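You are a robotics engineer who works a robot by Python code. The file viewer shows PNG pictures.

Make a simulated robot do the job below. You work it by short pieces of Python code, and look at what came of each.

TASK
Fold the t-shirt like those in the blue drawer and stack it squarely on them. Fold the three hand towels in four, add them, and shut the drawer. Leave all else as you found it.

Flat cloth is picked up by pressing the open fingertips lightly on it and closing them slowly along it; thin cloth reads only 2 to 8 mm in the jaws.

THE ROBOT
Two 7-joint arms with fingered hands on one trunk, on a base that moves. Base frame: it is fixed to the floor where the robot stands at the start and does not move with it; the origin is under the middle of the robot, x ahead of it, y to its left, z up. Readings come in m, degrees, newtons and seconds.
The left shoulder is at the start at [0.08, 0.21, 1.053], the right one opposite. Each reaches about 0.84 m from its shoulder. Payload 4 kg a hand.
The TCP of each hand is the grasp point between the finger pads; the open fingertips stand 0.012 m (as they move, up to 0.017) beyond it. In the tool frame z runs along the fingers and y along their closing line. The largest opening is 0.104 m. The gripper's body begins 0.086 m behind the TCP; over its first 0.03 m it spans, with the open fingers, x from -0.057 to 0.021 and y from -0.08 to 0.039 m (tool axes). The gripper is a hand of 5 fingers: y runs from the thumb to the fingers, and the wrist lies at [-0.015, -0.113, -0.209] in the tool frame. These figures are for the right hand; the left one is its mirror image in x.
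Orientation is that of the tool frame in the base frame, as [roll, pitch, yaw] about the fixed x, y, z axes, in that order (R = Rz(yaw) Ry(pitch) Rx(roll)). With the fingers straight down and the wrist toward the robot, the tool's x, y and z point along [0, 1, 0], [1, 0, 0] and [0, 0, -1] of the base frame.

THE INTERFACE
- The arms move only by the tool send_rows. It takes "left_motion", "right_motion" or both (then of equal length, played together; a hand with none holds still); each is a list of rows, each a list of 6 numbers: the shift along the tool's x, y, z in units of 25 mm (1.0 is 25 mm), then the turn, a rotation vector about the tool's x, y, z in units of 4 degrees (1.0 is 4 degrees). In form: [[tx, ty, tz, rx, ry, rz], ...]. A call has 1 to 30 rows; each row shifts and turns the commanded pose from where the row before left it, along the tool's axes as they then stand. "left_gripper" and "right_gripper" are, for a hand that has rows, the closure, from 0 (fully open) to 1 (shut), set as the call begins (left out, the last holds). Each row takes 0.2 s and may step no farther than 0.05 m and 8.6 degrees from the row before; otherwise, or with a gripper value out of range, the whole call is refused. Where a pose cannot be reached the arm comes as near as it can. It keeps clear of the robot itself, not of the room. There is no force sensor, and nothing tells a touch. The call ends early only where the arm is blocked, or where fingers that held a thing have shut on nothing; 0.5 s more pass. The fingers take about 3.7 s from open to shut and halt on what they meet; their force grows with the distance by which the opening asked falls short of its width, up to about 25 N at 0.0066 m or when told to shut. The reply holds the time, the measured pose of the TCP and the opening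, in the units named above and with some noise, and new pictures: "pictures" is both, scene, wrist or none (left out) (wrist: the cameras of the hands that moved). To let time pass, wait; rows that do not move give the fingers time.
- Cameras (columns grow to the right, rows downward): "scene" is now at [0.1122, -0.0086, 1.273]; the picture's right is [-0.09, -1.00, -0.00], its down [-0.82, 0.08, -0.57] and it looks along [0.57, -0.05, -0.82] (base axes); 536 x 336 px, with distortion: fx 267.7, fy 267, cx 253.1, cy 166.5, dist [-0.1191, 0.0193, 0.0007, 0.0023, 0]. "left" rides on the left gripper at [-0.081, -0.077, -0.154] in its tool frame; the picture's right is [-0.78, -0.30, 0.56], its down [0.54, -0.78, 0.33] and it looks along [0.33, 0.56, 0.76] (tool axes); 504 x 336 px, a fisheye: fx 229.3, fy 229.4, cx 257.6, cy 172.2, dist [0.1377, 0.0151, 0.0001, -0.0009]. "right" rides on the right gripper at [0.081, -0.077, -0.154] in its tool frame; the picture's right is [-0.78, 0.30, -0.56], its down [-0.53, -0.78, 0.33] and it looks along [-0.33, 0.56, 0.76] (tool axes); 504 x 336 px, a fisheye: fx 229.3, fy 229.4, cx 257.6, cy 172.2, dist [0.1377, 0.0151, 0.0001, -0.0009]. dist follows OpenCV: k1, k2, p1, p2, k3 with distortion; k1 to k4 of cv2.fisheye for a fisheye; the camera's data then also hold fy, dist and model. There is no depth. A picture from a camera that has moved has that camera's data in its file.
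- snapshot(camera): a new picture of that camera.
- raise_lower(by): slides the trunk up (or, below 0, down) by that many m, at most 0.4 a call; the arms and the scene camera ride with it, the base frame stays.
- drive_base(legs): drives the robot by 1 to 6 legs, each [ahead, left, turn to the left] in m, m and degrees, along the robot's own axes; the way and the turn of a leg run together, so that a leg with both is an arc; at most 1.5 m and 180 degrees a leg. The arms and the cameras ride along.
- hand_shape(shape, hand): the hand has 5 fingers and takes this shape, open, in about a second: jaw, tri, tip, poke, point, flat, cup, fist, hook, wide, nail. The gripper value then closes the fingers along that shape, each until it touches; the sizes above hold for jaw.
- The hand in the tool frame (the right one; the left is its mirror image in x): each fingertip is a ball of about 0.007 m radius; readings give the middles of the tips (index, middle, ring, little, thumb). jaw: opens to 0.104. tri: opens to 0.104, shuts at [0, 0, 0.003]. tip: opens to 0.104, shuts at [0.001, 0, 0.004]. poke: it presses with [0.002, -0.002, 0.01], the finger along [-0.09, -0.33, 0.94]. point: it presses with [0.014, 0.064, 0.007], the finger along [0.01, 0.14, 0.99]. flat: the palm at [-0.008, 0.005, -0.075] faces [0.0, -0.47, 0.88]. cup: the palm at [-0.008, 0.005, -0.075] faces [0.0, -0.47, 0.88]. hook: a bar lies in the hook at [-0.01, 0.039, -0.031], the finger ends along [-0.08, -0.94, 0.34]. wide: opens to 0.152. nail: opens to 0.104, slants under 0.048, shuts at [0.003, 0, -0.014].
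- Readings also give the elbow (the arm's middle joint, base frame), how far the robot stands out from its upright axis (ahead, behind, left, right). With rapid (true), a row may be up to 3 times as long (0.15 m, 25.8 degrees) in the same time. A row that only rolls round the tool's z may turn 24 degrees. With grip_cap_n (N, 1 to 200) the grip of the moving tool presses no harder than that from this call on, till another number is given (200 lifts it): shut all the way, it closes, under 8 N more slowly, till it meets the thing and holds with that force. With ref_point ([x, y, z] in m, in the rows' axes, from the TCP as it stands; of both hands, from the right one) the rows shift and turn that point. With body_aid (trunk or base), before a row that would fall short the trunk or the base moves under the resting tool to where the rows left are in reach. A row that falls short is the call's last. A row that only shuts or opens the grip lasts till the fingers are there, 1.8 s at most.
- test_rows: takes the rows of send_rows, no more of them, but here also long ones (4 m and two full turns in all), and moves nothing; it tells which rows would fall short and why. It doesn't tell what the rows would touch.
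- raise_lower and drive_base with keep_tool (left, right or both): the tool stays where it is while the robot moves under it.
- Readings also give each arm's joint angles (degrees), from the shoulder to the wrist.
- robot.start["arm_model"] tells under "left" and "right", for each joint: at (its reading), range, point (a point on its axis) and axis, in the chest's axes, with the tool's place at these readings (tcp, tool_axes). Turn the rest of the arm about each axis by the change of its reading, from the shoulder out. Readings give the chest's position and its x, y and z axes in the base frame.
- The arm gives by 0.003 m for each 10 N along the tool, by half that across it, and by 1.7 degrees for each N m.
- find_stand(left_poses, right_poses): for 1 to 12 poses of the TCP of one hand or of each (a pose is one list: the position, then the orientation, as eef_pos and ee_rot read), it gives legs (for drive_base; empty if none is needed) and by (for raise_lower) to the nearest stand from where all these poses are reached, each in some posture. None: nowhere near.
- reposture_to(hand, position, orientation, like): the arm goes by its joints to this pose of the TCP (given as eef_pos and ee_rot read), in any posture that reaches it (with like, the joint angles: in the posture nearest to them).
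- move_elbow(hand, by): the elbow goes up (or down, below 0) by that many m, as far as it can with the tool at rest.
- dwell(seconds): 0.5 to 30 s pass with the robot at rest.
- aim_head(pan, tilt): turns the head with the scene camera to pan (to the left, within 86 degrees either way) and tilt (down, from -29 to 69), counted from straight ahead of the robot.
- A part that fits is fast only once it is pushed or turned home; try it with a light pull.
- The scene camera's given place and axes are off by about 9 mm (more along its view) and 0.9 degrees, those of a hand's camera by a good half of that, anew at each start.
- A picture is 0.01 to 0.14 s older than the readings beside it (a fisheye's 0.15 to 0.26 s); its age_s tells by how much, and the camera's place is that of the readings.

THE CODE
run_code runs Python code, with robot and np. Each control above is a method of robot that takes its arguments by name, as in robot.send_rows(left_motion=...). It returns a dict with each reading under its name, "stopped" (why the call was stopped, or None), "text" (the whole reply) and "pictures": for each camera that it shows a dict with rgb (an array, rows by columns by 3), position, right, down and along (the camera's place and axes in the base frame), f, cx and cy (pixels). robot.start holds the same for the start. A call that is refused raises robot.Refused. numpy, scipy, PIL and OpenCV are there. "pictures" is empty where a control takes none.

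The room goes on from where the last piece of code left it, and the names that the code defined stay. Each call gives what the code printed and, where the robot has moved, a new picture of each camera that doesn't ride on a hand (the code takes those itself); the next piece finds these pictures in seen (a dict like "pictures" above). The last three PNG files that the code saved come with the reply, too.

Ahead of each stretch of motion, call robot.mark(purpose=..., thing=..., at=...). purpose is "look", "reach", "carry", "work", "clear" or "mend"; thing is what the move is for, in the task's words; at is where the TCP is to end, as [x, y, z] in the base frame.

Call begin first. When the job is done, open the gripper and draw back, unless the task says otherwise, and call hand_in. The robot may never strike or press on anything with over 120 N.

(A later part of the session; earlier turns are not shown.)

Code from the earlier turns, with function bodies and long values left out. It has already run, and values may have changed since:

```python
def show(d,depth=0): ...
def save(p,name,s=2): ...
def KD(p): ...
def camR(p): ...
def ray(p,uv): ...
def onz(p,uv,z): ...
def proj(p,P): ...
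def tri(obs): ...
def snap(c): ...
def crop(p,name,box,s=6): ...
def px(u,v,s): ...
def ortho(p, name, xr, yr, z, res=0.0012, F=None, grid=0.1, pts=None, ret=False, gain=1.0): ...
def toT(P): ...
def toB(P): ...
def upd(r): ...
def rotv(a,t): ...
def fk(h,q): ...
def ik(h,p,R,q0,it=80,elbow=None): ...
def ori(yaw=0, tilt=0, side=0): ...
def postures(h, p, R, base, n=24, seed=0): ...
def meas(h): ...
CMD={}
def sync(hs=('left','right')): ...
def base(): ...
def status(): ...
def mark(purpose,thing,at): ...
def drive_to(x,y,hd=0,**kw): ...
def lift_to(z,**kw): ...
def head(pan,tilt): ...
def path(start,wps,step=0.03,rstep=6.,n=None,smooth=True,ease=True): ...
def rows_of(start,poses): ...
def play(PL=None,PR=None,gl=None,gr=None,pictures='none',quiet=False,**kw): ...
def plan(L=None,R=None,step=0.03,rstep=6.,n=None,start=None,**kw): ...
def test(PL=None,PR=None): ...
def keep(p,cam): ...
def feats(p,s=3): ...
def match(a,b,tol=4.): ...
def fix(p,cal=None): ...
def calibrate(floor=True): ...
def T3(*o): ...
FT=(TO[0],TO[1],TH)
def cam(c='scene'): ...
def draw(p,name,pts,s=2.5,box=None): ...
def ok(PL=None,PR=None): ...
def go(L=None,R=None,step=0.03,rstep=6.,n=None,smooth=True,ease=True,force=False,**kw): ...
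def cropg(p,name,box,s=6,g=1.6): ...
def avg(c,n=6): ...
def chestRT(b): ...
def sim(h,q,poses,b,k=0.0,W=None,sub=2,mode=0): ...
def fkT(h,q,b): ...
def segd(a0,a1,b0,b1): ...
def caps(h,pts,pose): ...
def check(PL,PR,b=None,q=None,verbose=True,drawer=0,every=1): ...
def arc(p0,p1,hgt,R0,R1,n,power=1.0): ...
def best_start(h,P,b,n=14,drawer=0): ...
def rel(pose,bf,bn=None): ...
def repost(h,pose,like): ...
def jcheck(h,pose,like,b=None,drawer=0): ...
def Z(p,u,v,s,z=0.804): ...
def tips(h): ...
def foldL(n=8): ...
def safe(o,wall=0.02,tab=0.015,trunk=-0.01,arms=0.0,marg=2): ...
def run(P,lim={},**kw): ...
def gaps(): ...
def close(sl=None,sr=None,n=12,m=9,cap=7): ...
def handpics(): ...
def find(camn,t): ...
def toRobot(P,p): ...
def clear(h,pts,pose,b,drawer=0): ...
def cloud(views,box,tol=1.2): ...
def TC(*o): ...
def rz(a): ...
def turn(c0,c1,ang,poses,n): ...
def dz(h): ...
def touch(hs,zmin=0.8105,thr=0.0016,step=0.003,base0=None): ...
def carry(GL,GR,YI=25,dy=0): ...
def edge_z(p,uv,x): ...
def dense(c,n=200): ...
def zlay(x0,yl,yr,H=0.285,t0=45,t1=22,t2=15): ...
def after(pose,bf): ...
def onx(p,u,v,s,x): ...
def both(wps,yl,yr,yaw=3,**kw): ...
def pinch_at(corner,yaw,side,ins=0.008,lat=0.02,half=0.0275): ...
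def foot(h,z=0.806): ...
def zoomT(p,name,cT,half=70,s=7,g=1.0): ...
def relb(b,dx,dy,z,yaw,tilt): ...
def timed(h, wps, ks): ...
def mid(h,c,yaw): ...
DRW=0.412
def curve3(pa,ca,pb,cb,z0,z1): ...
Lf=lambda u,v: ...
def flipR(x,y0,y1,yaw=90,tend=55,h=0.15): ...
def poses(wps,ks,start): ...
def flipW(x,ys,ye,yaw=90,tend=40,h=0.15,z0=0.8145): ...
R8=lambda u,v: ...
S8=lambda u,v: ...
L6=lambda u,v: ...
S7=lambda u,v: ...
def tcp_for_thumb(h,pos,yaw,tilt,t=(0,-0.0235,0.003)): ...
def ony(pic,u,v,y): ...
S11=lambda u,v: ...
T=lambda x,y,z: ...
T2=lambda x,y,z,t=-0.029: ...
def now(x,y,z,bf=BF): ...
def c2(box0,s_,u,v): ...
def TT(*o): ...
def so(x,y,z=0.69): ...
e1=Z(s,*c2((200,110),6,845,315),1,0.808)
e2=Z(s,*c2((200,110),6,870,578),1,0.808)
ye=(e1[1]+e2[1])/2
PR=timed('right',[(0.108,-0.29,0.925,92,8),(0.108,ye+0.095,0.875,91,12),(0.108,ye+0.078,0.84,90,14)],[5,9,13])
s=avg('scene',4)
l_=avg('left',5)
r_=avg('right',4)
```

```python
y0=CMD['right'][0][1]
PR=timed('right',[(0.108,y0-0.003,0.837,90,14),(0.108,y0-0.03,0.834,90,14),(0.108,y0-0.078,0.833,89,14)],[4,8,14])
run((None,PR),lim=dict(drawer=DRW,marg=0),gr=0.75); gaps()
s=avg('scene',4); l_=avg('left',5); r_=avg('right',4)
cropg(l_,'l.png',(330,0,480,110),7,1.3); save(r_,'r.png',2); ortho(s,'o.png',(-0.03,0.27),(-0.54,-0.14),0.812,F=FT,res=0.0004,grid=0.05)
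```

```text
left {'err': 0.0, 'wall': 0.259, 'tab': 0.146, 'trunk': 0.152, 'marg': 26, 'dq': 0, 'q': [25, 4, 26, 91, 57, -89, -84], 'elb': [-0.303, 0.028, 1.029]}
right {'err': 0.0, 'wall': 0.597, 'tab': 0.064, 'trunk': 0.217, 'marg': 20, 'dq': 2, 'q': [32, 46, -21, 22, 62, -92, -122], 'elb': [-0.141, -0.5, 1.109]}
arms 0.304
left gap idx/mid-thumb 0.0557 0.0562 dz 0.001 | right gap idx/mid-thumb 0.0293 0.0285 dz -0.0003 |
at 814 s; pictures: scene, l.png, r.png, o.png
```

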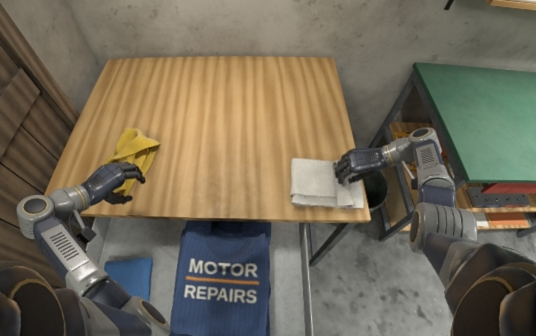

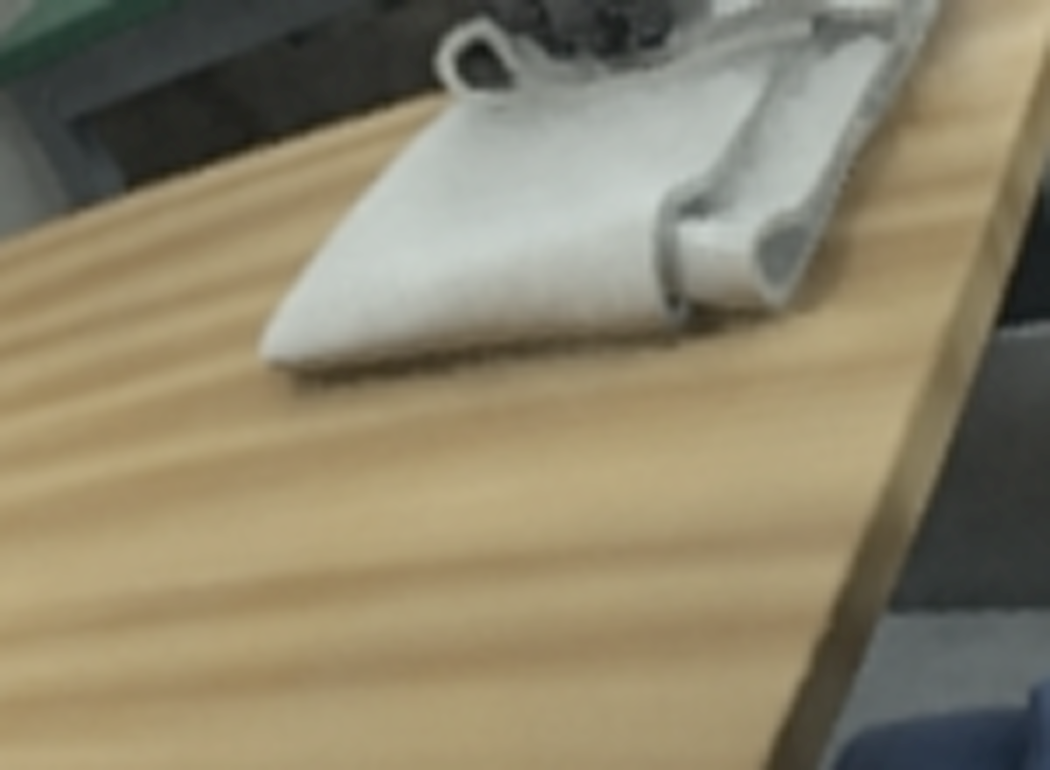

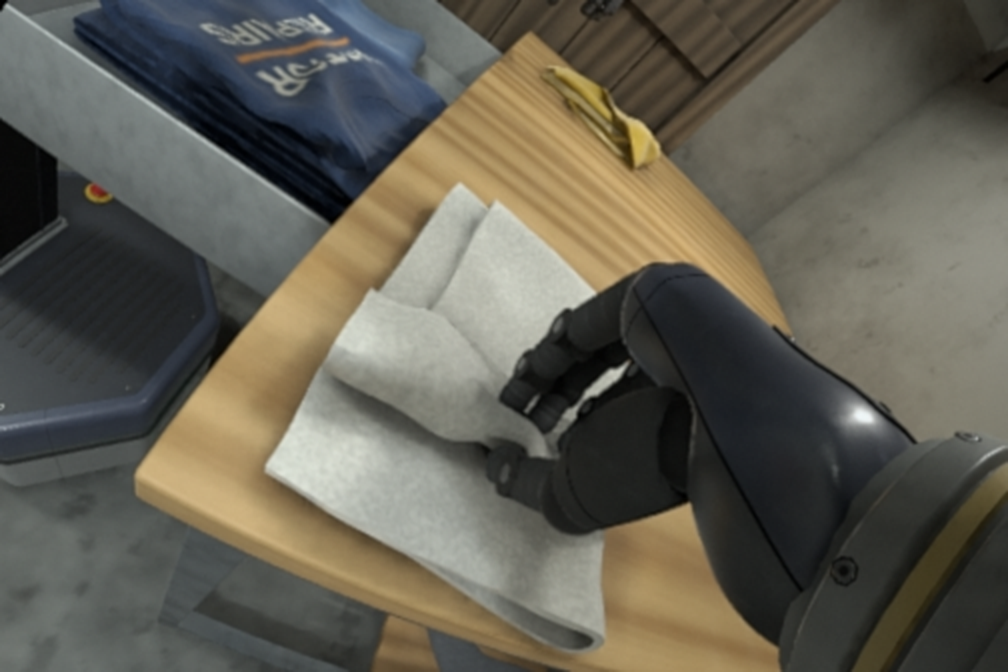

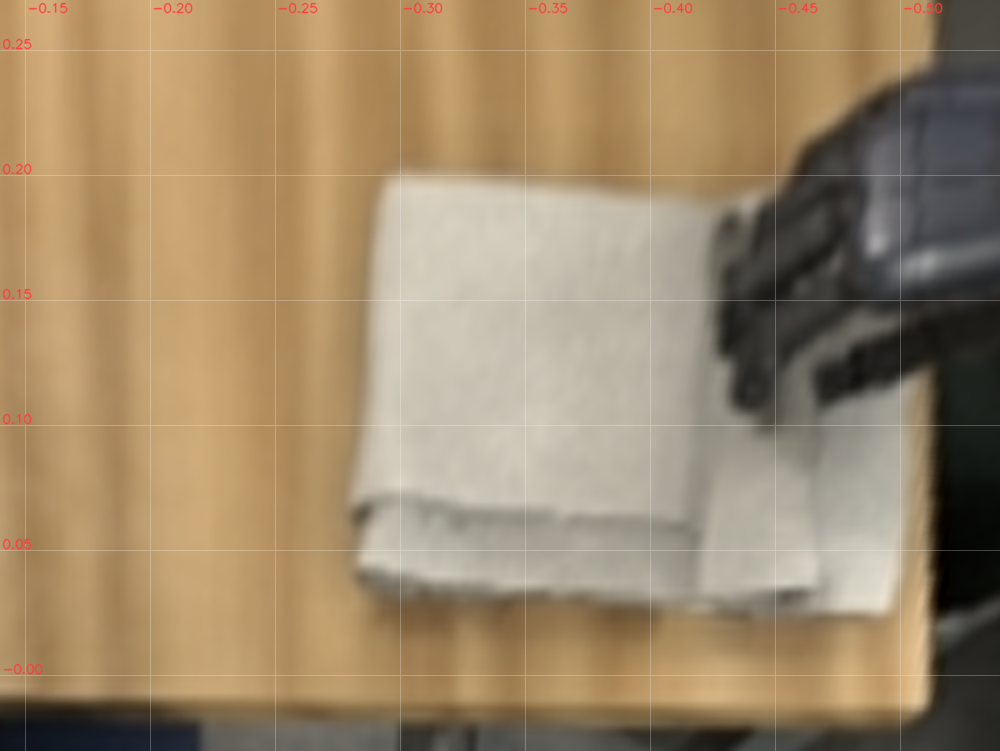

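```python
mark('mend','white hand towel',(0.115,-0.325,0.824))
y0=CMD['right'][0][1]
PL=timed('left',[(0.08,-0.12,0.90,-62,24),(0.115,-0.30,0.86,-80,26),(0.118,-0.322,0.836,-82,26),(0.118,-0.322,0.824,-82,26)],[9,17,20,23])
PR=timed('right',[(0.108,y0,0.833,89,14),(0.108,y0+0.002,0.8315,89,3)],[12,22]); PR+=[PR[-1]]
run((PL,PR),lim=dict(drawer=DRW,marg=0,arms=0.0),gl=0.93); gaps()
s=avg('scene',4); l_=avg('left',5); r_=avg('right',4)
save(l_,'l.png',2); save(r_,'r.png',2); ortho(s,'o.png',(-0.03,0.27),(-0.54,-0.14),0.812,F=FT,res=0.0004,grid=0.05)
```

```text
left {'err': 0.0, 'wall': 0.283, 'tab': 0.045, 'trunk': 0.145, 'marg': 21, 'dq': 6, 'q': [-21, 39, -1, 23, 77, -53, -106], 'elb': [-0.149, -0.027, 1.085]}
right {'err': 0.0, 'wall': 0.599, 'tab': 0.064, 'trunk': 0.225, 'marg': 20, 'dq': 2, 'q': [33, 40, -25, 38, 55, -89, -111], 'elb': [-0.164, -0.489, 1.089]}
arms 0.05
left gap idx/mid-thumb 0.0205 0.0203 dz 0.0014 | right gap idx/mid-thumb 0.0282 0.0274 dz 0.0002 |
at 820 s; pictures: scene, l.png, r.png, o.png
```

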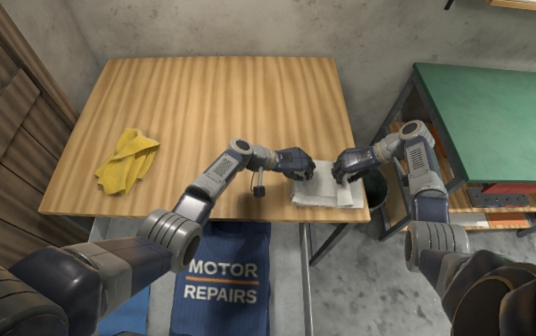

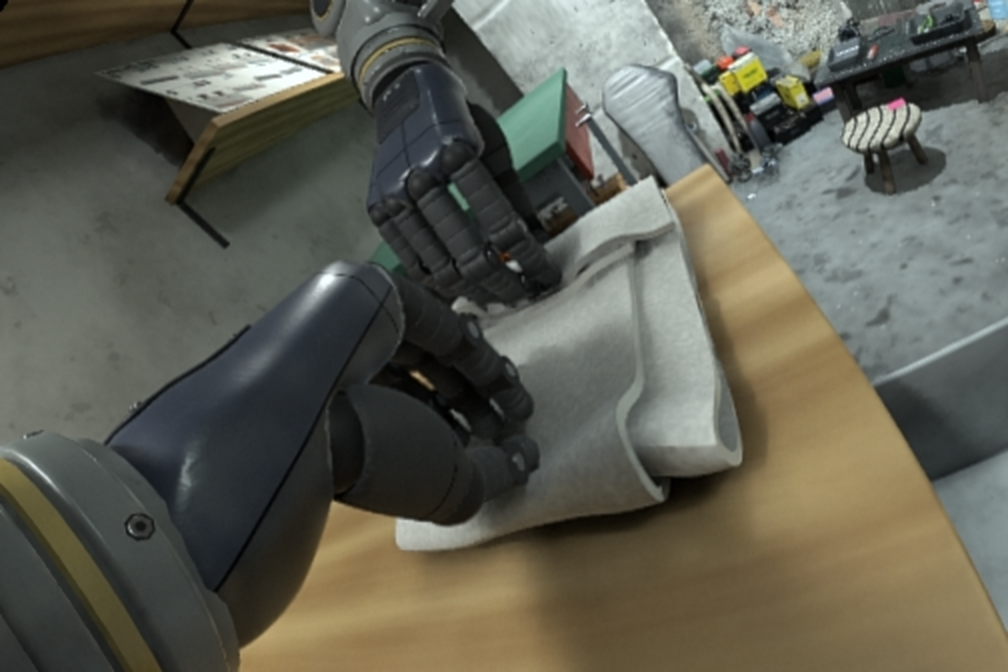

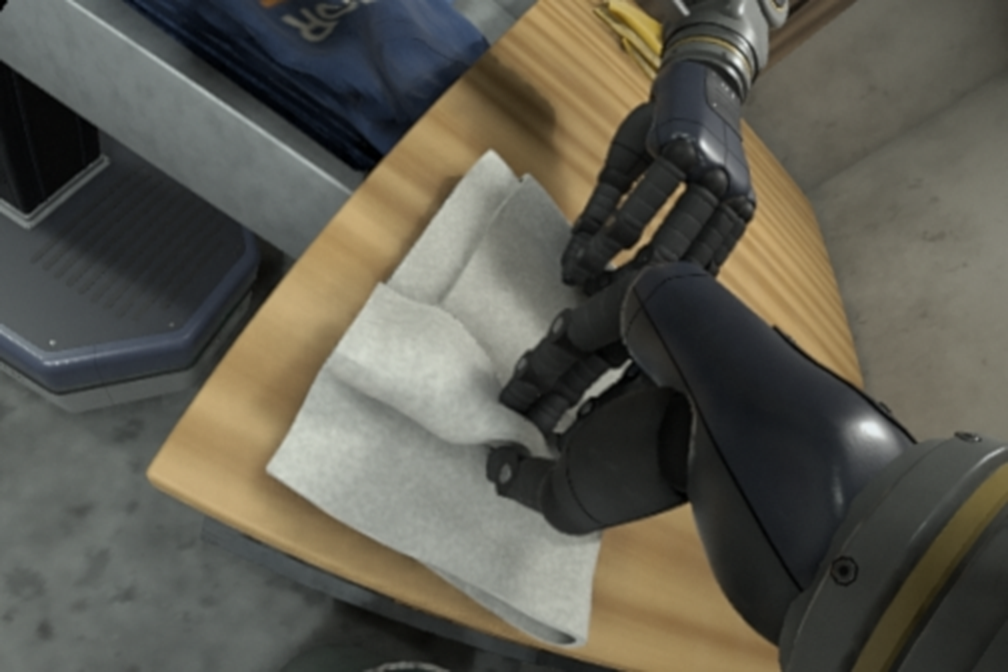

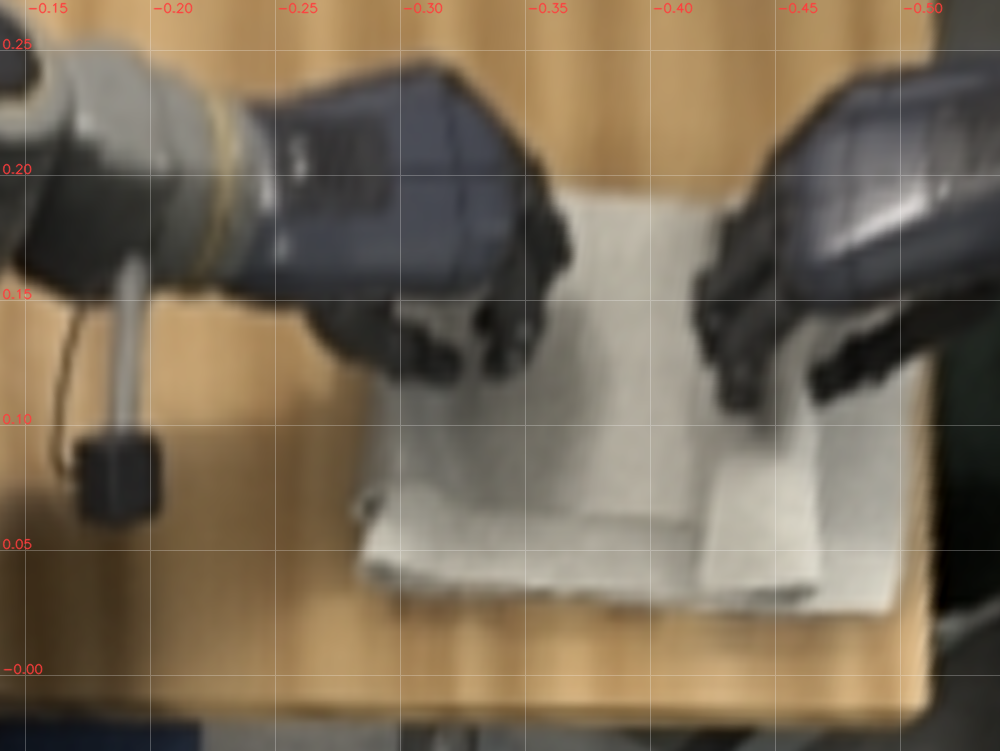

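```python
y0=CMD['right'][0][1]
PL=timed('left',[(0.118,-0.32,0.8225,-82,26),(0.114,-0.265,0.8225,-82,26)],[2,9])
PR=timed('right',[(0.108,y0,0.830,89,3),(0.108,y0,0.830,89,3)],[2,9])
run((PL,PR),lim=dict(drawer=DRW,marg=0,arms=0.0)); gaps()
s=avg('scene',4); l_=avg('left',5); r_=avg('right',4)
cropg(l_,'l.png',(180,60,400,290),4.2,1.2); save(r_,'r.png',2); ortho(s,'o.png',(-0.03,0.27),(-0.54,-0.14),0.812,F=FT,res=0.0004,grid=0.05)
```

```text
left {'err': 0.0, 'wall': 0.477, 'tab': 0.043, 'trunk': 0.174, 'marg': 20, 'dq': 3, 'q': [-14, 33, -2, 32, 73, -60, -104], 'elb': [-0.17, 0.001, 1.068]}
right {'err': 0.0, 'wall': 0.599, 'tab': 0.067, 'trunk': 0.225, 'marg': 26, 'dq': 2, 'q': [33, 40, -27, 37, 56, -89, -111], 'elb': [-0.164, -0.491, 1.09]}
arms 0.051
left gap idx/mid-thumb 0.0225 0.0218 dz 0.0001 | right gap idx/mid-thumb 0.0298 0.0274 dz 0.0006 |
at 823 s; pictures: scene, l.png, r.png, o.png
```

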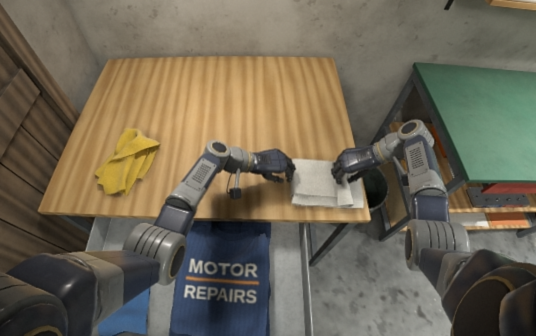

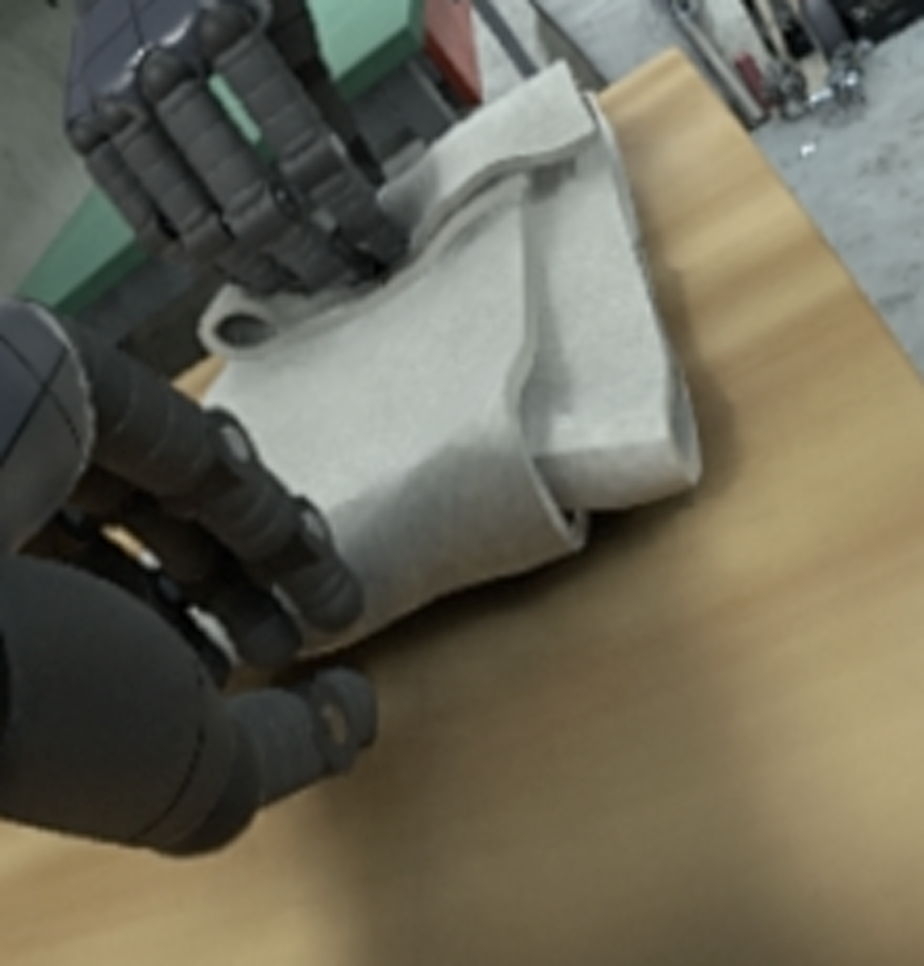

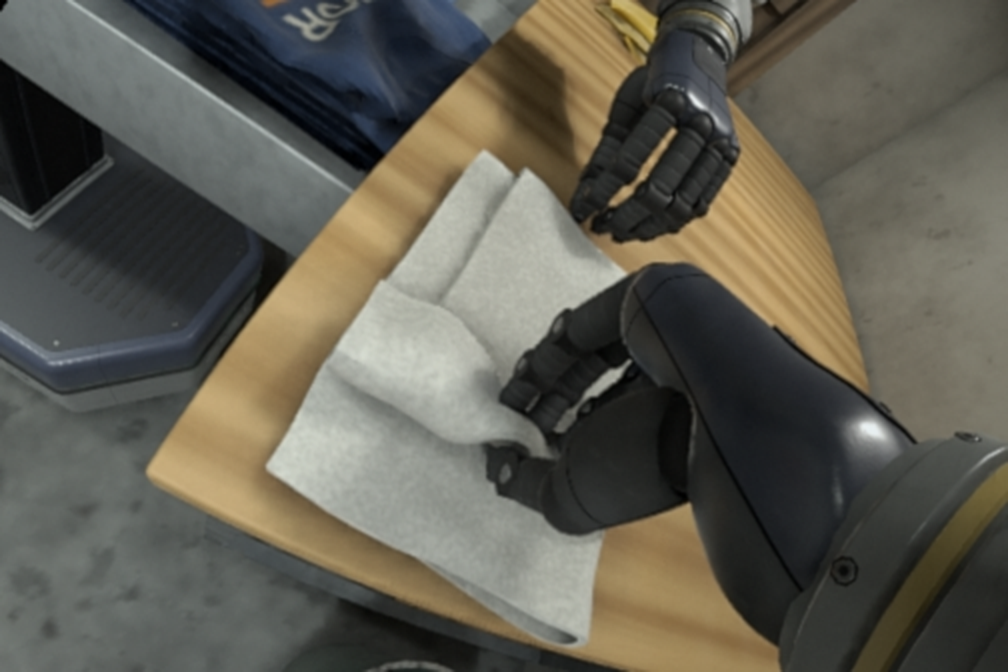

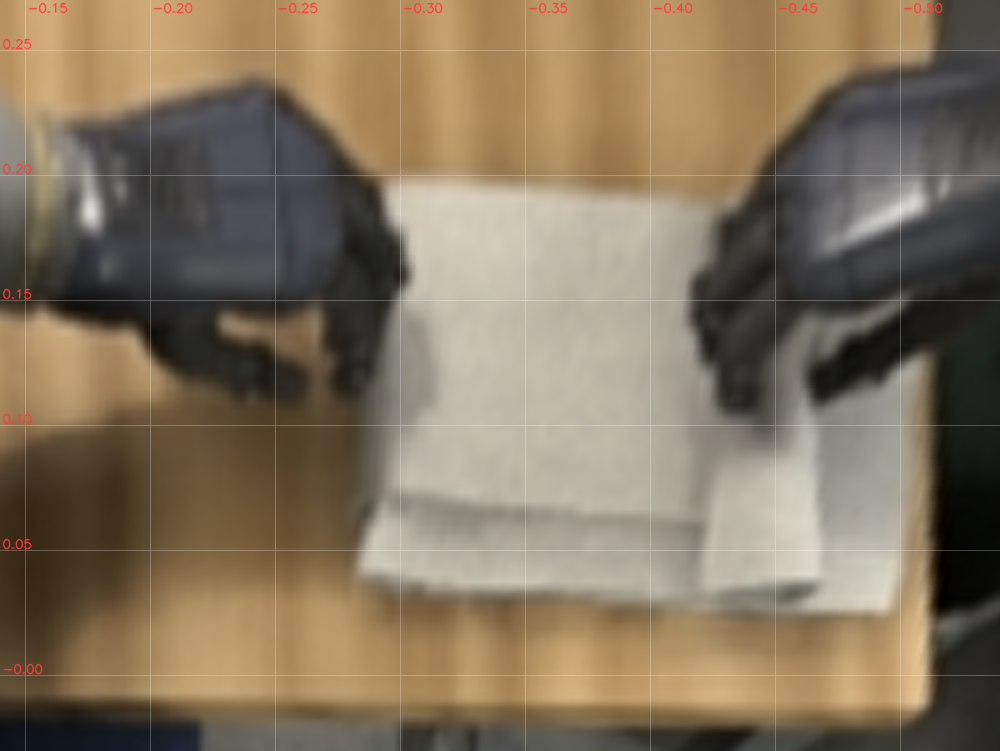

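```python
PL=timed('left',[(0.114,-0.27,0.845,-82,26),(0.116,-0.325,0.843,-82,26),(0.116,-0.33,0.8205,-82,26)],[3,7,11])
run((PL,None),lim=dict(drawer=DRW,marg=0,arms=0.0)); gaps()
y0=CMD['right'][0][1]
PR=timed('right',[(0.108,y0-0.002,0.836,89,5),(0.108,y0-0.035,0.838,89,8)],[3,10])
run((None,PR),lim=dict(drawer=DRW,marg=0,arms=0.0),gr=0.66); gaps()
s=avg('scene',4); l_=avg('left',5); r_=avg('right',4)
cropg(l_,'l.png',(180,60,400,290),4.2,1.2); save(r_,'r.png',2); ortho(s,'o.png',(-0.03,0.27),(-0.54,-0.14),0.812,F=FT,res=0.0004,grid=0.05)
```

```text
left {'err': 0.0, 'wall': 0.477, 'tab': 0.041, 'trunk': 0.172, 'marg': 18, 'dq': 4, 'q': [-22, 40, 0, 20, 78, -52, -107], 'elb': [-0.147, -0.033, 1.088]}
right {'err': 0.0, 'wall': 0.599, 'tab': 0.07, 'trunk': 0.224, 'marg': 26, 'dq': 0, 'q': [33, 40, -26, 39, 55, -89, -111], 'elb': [-0.165, -0.489, 1.088]}
arms 0.04
left gap idx/mid-thumb 0.0201 0.0196 dz 0.0027 | right gap idx/mid-thumb 0.0298 0.0274 dz 0.0008 | 
left {'err': 0.0, 'wall': 0.477, 'tab': 0.046, 'trunk': 0.172, 'marg': 22, 'dq': 0, 'q': [-22, 39, -1, 24, 76, -52, -105], 'elb': [-0.153, -0.029, 1.084]}
right {'err': 0.0, 'wall': 0.599, 'tab': 0.069, 'trunk': 0.225, 'marg': 24, 'dq': 2, 'q': [35, 47, -25, 26, 59, -91, -120], 'elb': [-0.146, -0.51, 1.111]}
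arms 0.046
left gap idx/mid-thumb 0.0219 0.0212 dz 0.0038 | right gap idx/mid-thumb 0.0493 0.0509 dz -0.0006 |
at 828 s; pictures: scene, l.png, r.png, o.png
```

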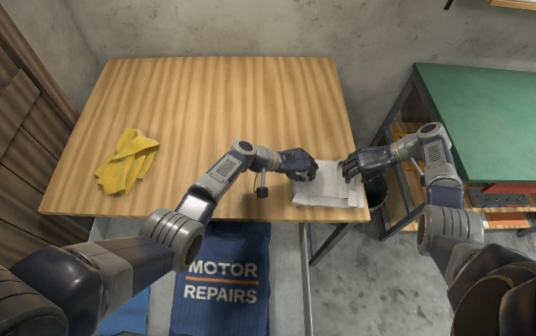

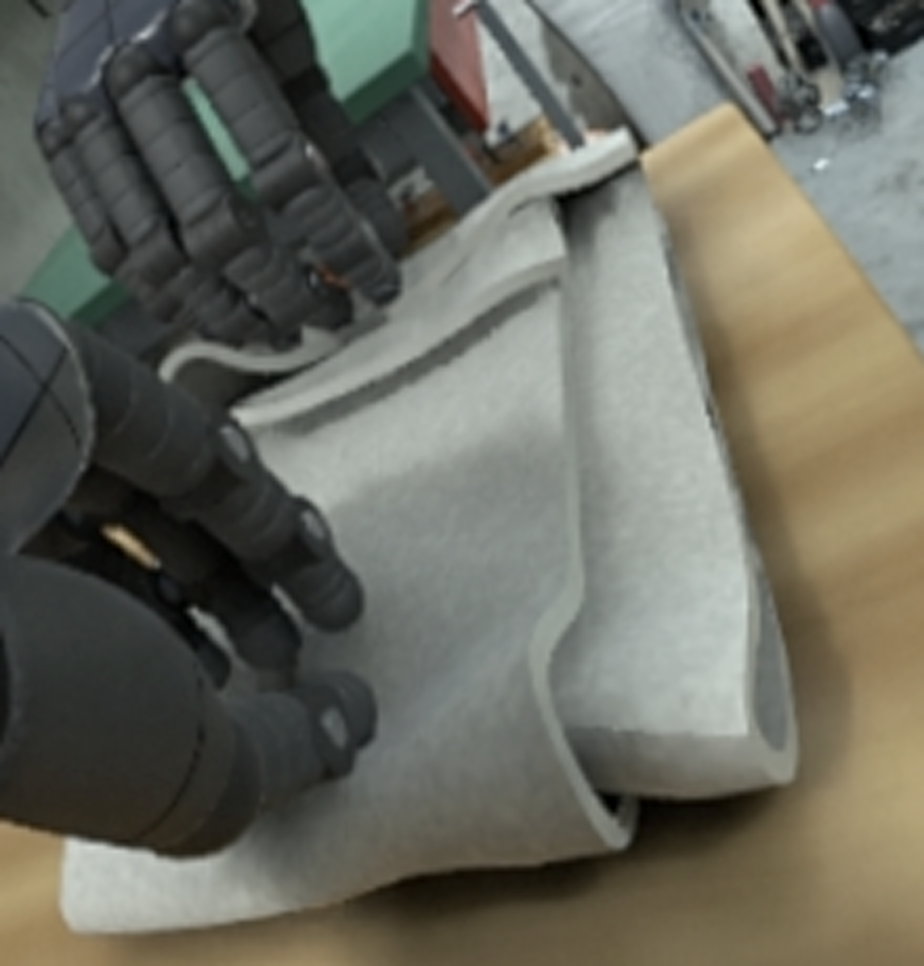

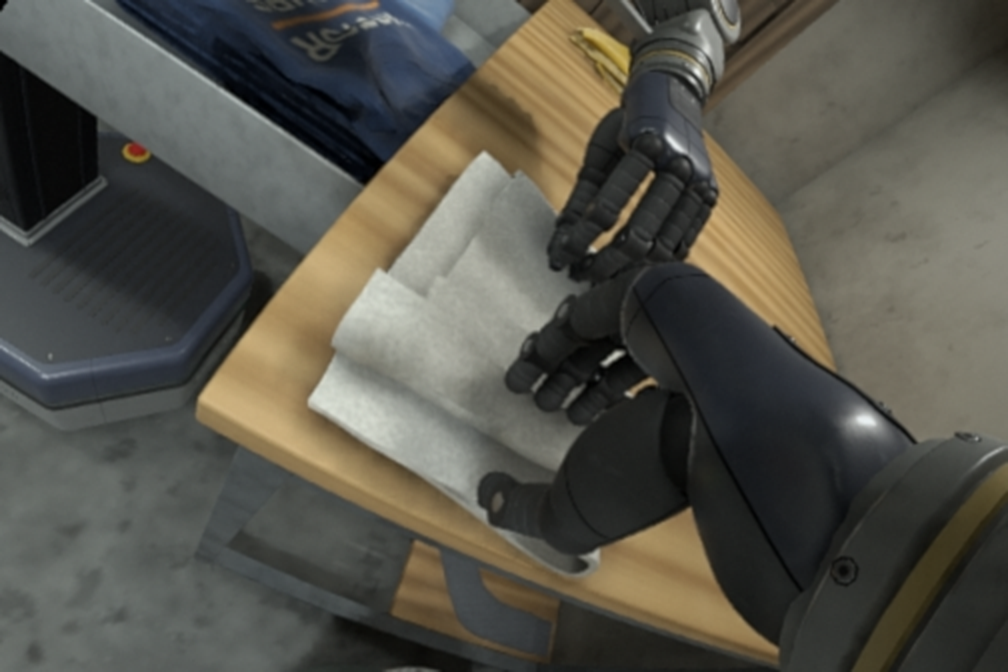

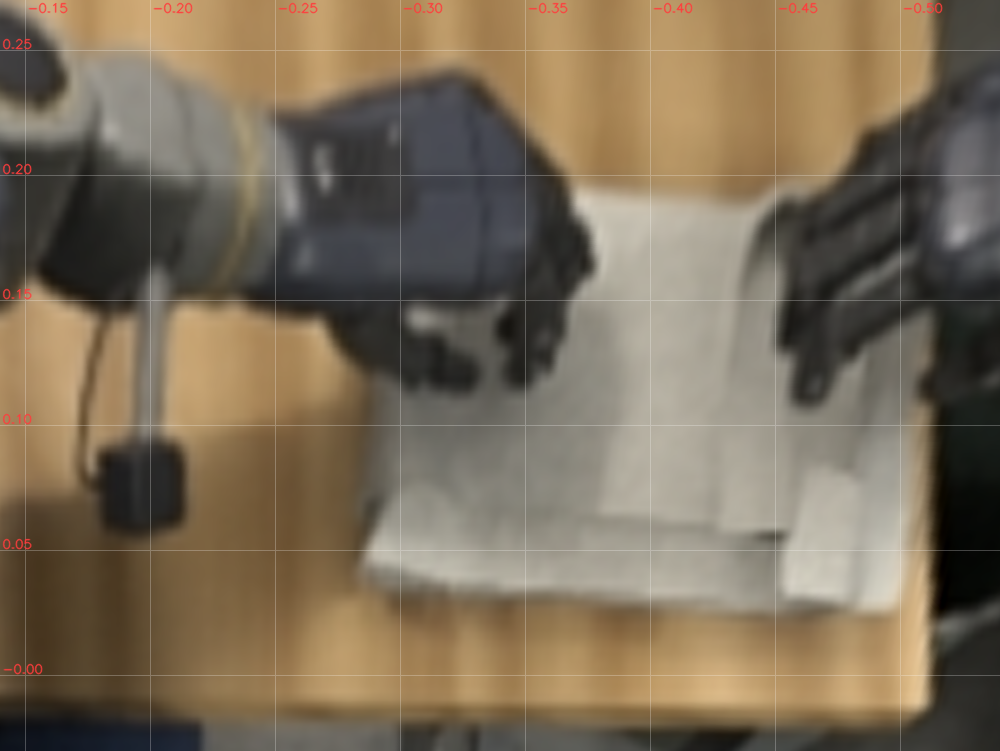

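```python
y0=CMD['right'][0][1]
PL=timed('left',[(0.113,-0.28,0.8205,-82,26)],[9])
PR=timed('right',[(0.108,y0,0.834,89,8)],[9])
run((PL,PR),lim=dict(drawer=DRW,marg=0,arms=0.0)); gaps()
s=avg('scene',4); l_=avg('left',5); r_=avg('right',4)
cropg(l_,'l.png',(180,60,400,290),4.2,1.2); save(r_,'r.png',2); ortho(s,'o.png',(-0.03,0.27),(-0.54,-0.14),0.812,F=FT,res=0.0004,grid=0.05)
```

```text
left {'err': 0.0, 'wall': 0.477, 'tab': 0.041, 'trunk': 0.173, 'marg': 20, 'dq': 2, 'q': [-16, 34, -1, 30, 74, -58, -105], 'elb': [-0.167, -0.006, 1.07]}
right {'err': 0.0, 'wall': 0.599, 'tab': 0.068, 'trunk': 0.235, 'marg': 22, 'dq': 2, 'q': [35, 47, -24, 24, 59, -91, -121], 'elb': [-0.144, -0.509, 1.112]}
arms 0.086
left gap idx/mid-thumb 0.0219 0.0212 dz 0.004 | right gap idx/mid-thumb 0.0493 0.0509 dz -0.0009 |
at 831 s; pictures: scene, l.png, r.png, o.png
```

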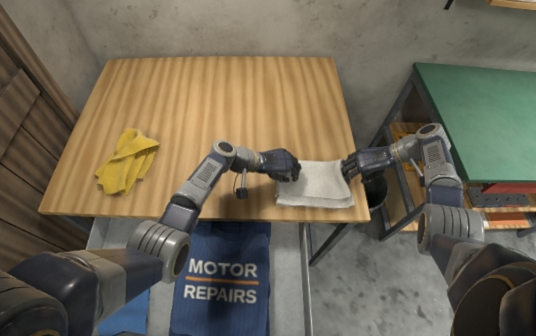

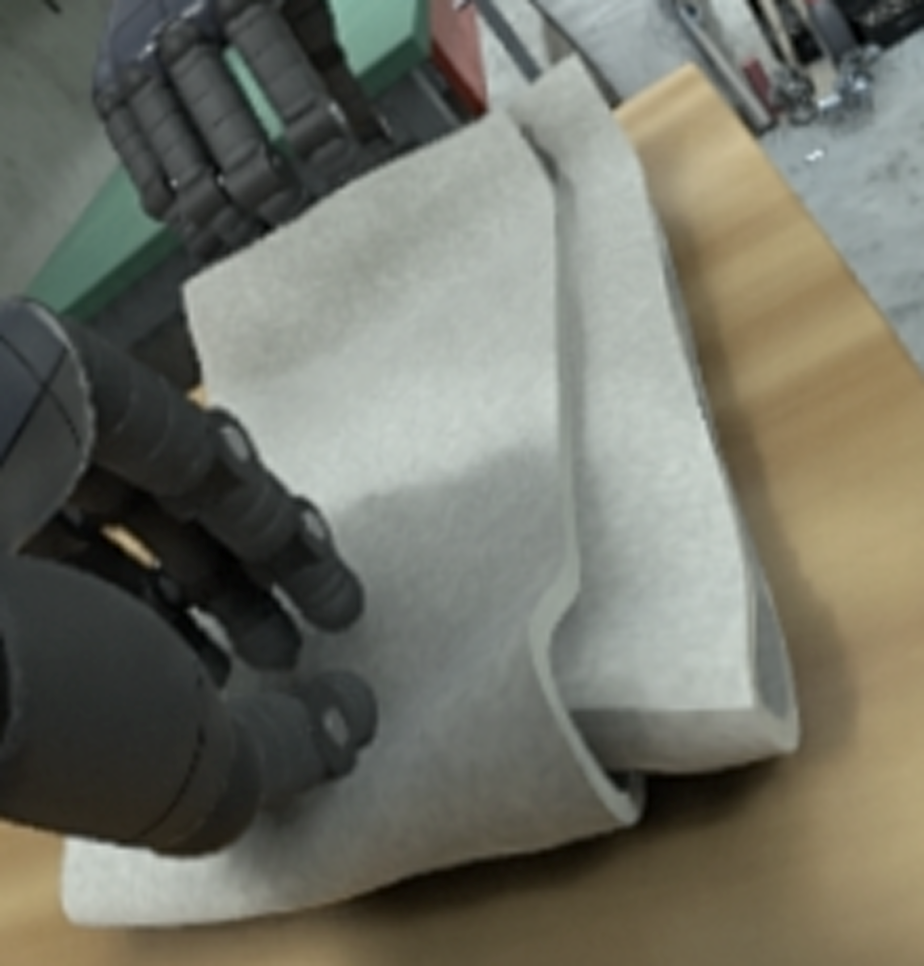

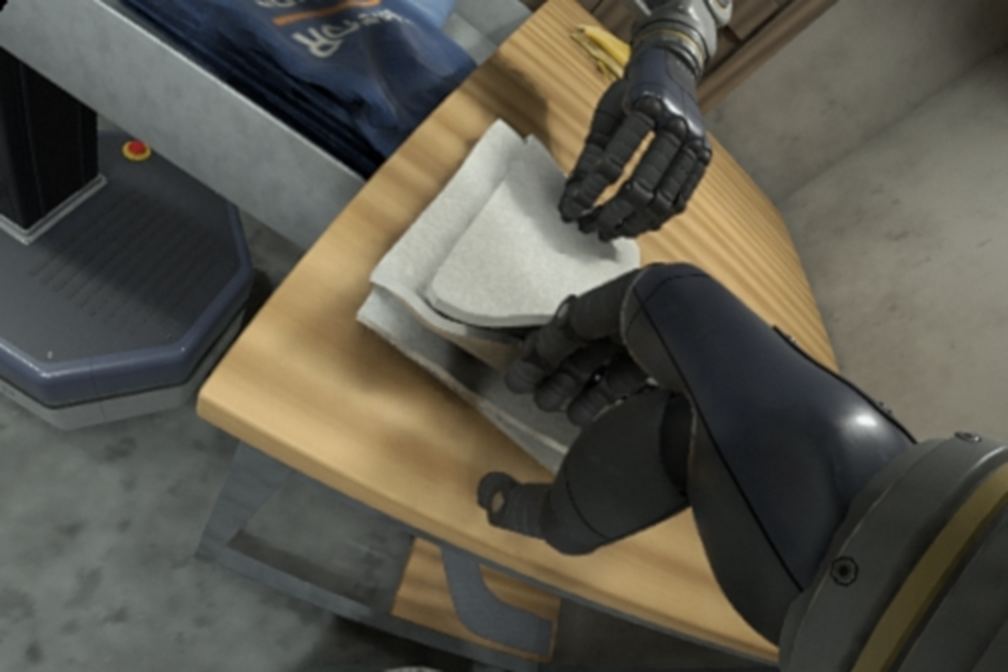

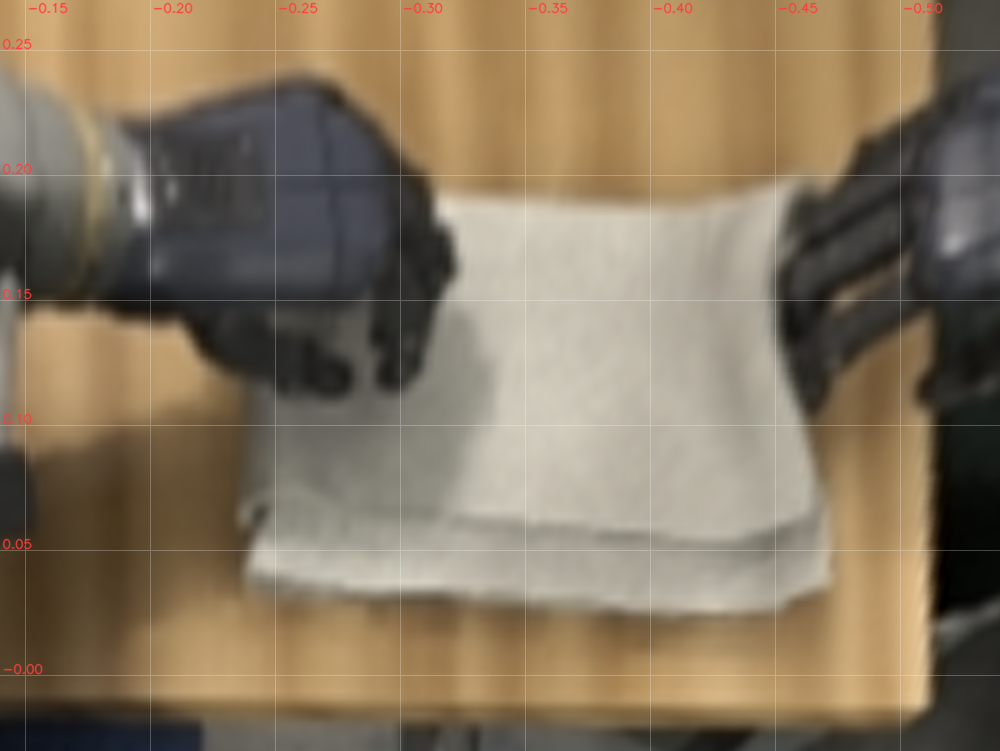

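```python
PL=timed('left',[(0.108,-0.205,0.8205,-82,26)],[10])
run((PL,None),lim=dict(drawer=DRW,marg=0,arms=0.0)); gaps()
s=avg('scene',4); l_=avg('left',5); r_=avg('right',5)
cropg(l_,'l.png',(180,60,400,290),4.2,1.2); cropg(r_,'r.png',(160,30,350,210),5,1.1); ortho(s,'o.png',(-0.03,0.27),(-0.50,-0.10),0.812,F=FT,res=0.0004,grid=0.05)
```

```text
left {'err': 0.0, 'wall': 0.477, 'tab': 0.041, 'trunk': 0.177, 'marg': 29, 'dq': 2, 'q': [-6, 29, -2, 38, 70, -67, -105], 'elb': [-0.186, 0.022, 1.057]}
right {'err': 0.0, 'wall': 0.6, 'tab': 0.07, 'trunk': 0.234, 'marg': 24, 'dq': 0, 'q': [35, 46, -23, 26, 58, -91, -120], 'elb': [-0.147, -0.507, 1.11]}
arms 0.135
left gap idx/mid-thumb 0.0219 0.0212 dz 0.0042 | right gap idx/mid-thumb 0.0493 0.0509 dz -0.0008 |
at 833 s; pictures: scene, l.png, r.png, o.png
```

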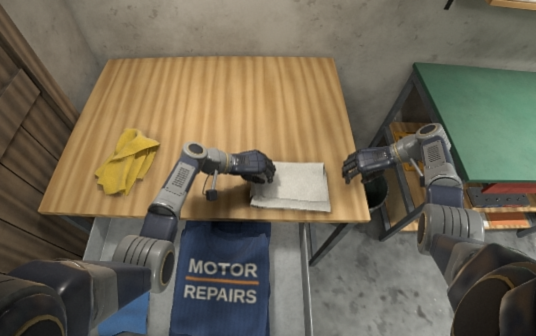

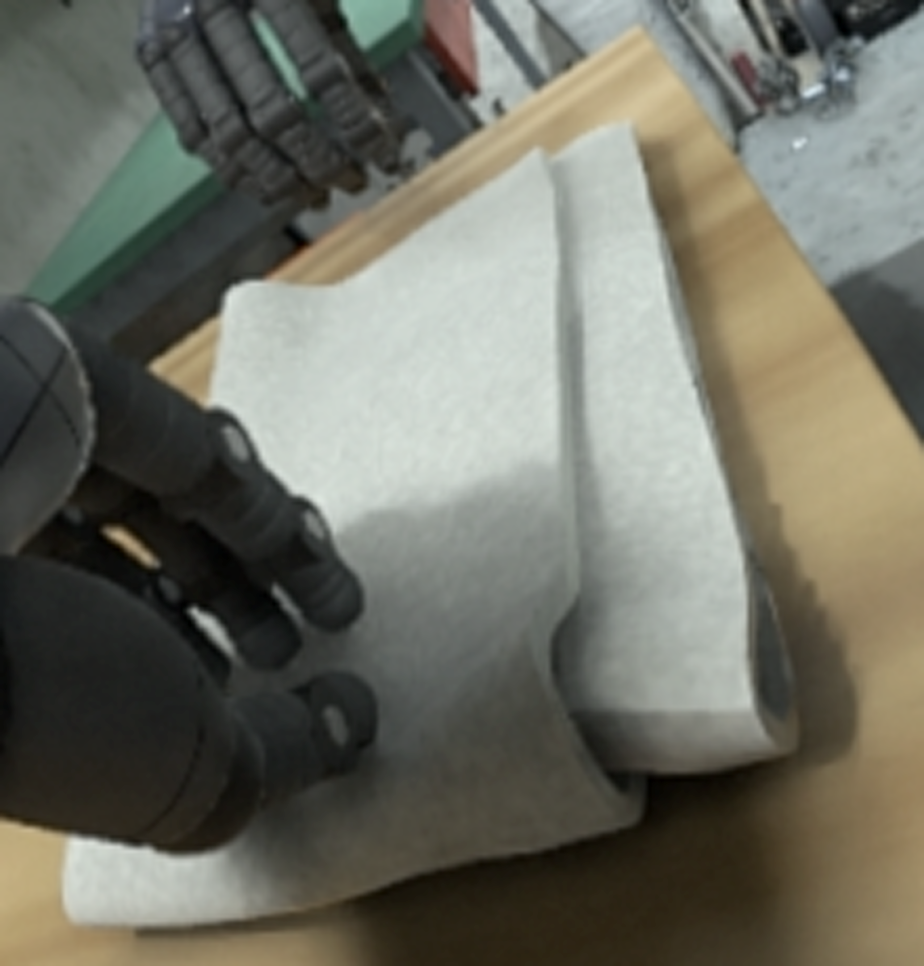

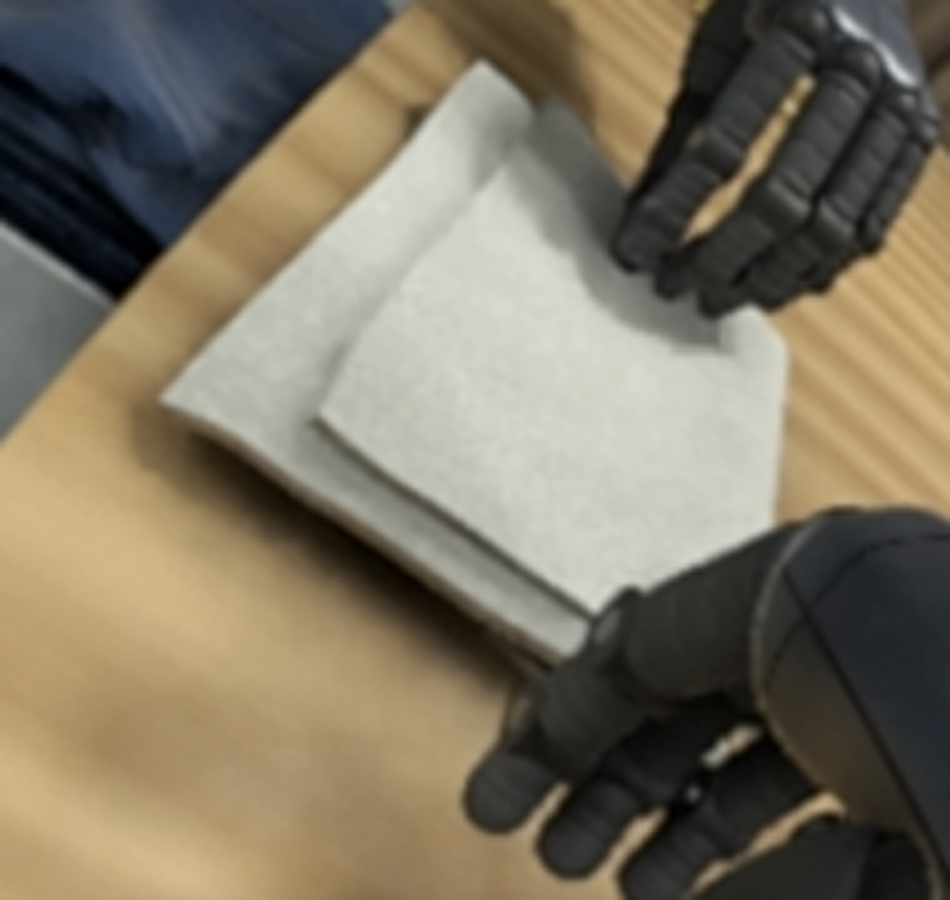

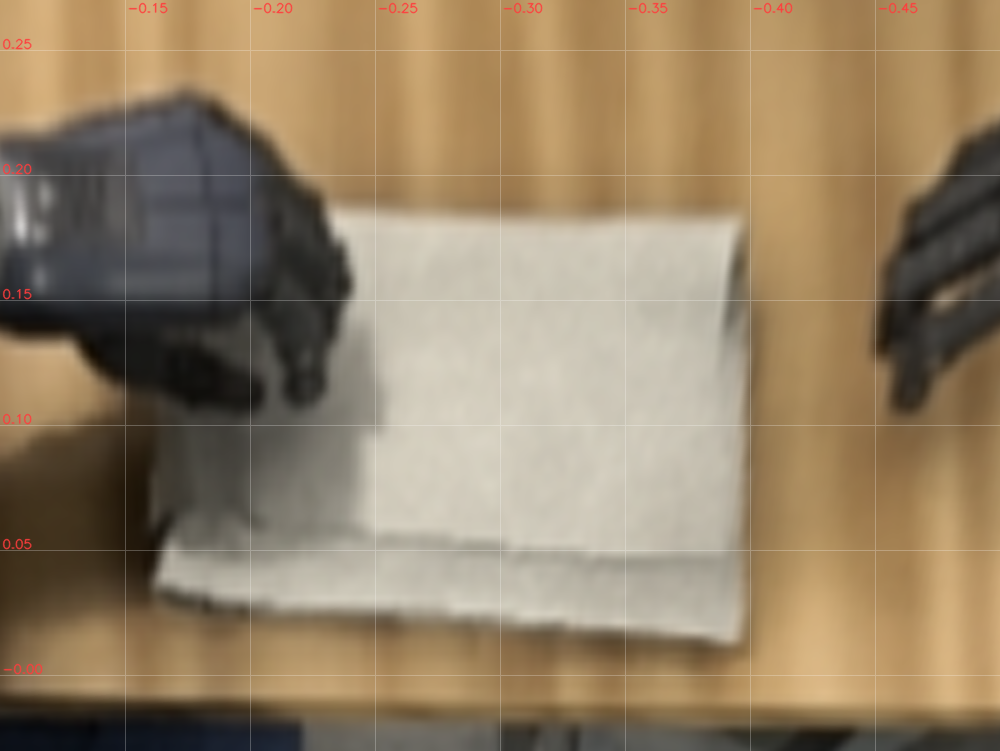

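```python
mark('reach','white hand towel',(0.108,-0.33,0.8202))
PL=timed('left',[(0.106,-0.20,0.855,-80,26),(0.06,-0.07,0.91,-52,24),(0.03,0.02,0.92,-35,22)],[3,9,14])
PR=timed('right',[(0.108,-0.47,0.86,89,6),(0.108,-0.35,0.862,90,2),(0.108,-0.332,0.845,90,2)],[3,11,14])
run((PL,PR),lim=dict(drawer=DRW,marg=0),gl=0.6,gr=0.53); gaps()
s=avg('scene',4); l_=avg('left',5); r_=avg('right',5)
cropg(l_,'l.png',(300,0,504,170),5,1.2); ortho(r_,'r.png',(-0.01,0.23),(-0.44,-0.14),0.815,F=FT,res=0.0003,grid=0.02,pts=foot('right'))
```

```text
left {'err': 0.0, 'wall': 0.382, 'tab': 0.053, 'trunk': 0.102, 'marg': 40, 'dq': 9, 'q': [12, -11, 13, 103, 56, -66, -71], 'elb': [-0.384, 0.014, 1.039]}
right {'err': 0.0, 'wall': 0.597, 'tab': 0.08, 'trunk': 0.211, 'marg': 21, 'dq': 5, 'q': [24, 33, -30, 53, 55, -85, -95], 'elb': [-0.177, -0.455, 1.07]}
arms 0.197
left gap idx/mid-thumb 0.0569 0.0567 dz 0.0008 | right gap idx/mid-thumb 0.0641 0.0645 dz 0.0002 |
at 837 s; pictures: scene, l.png, r.png
```

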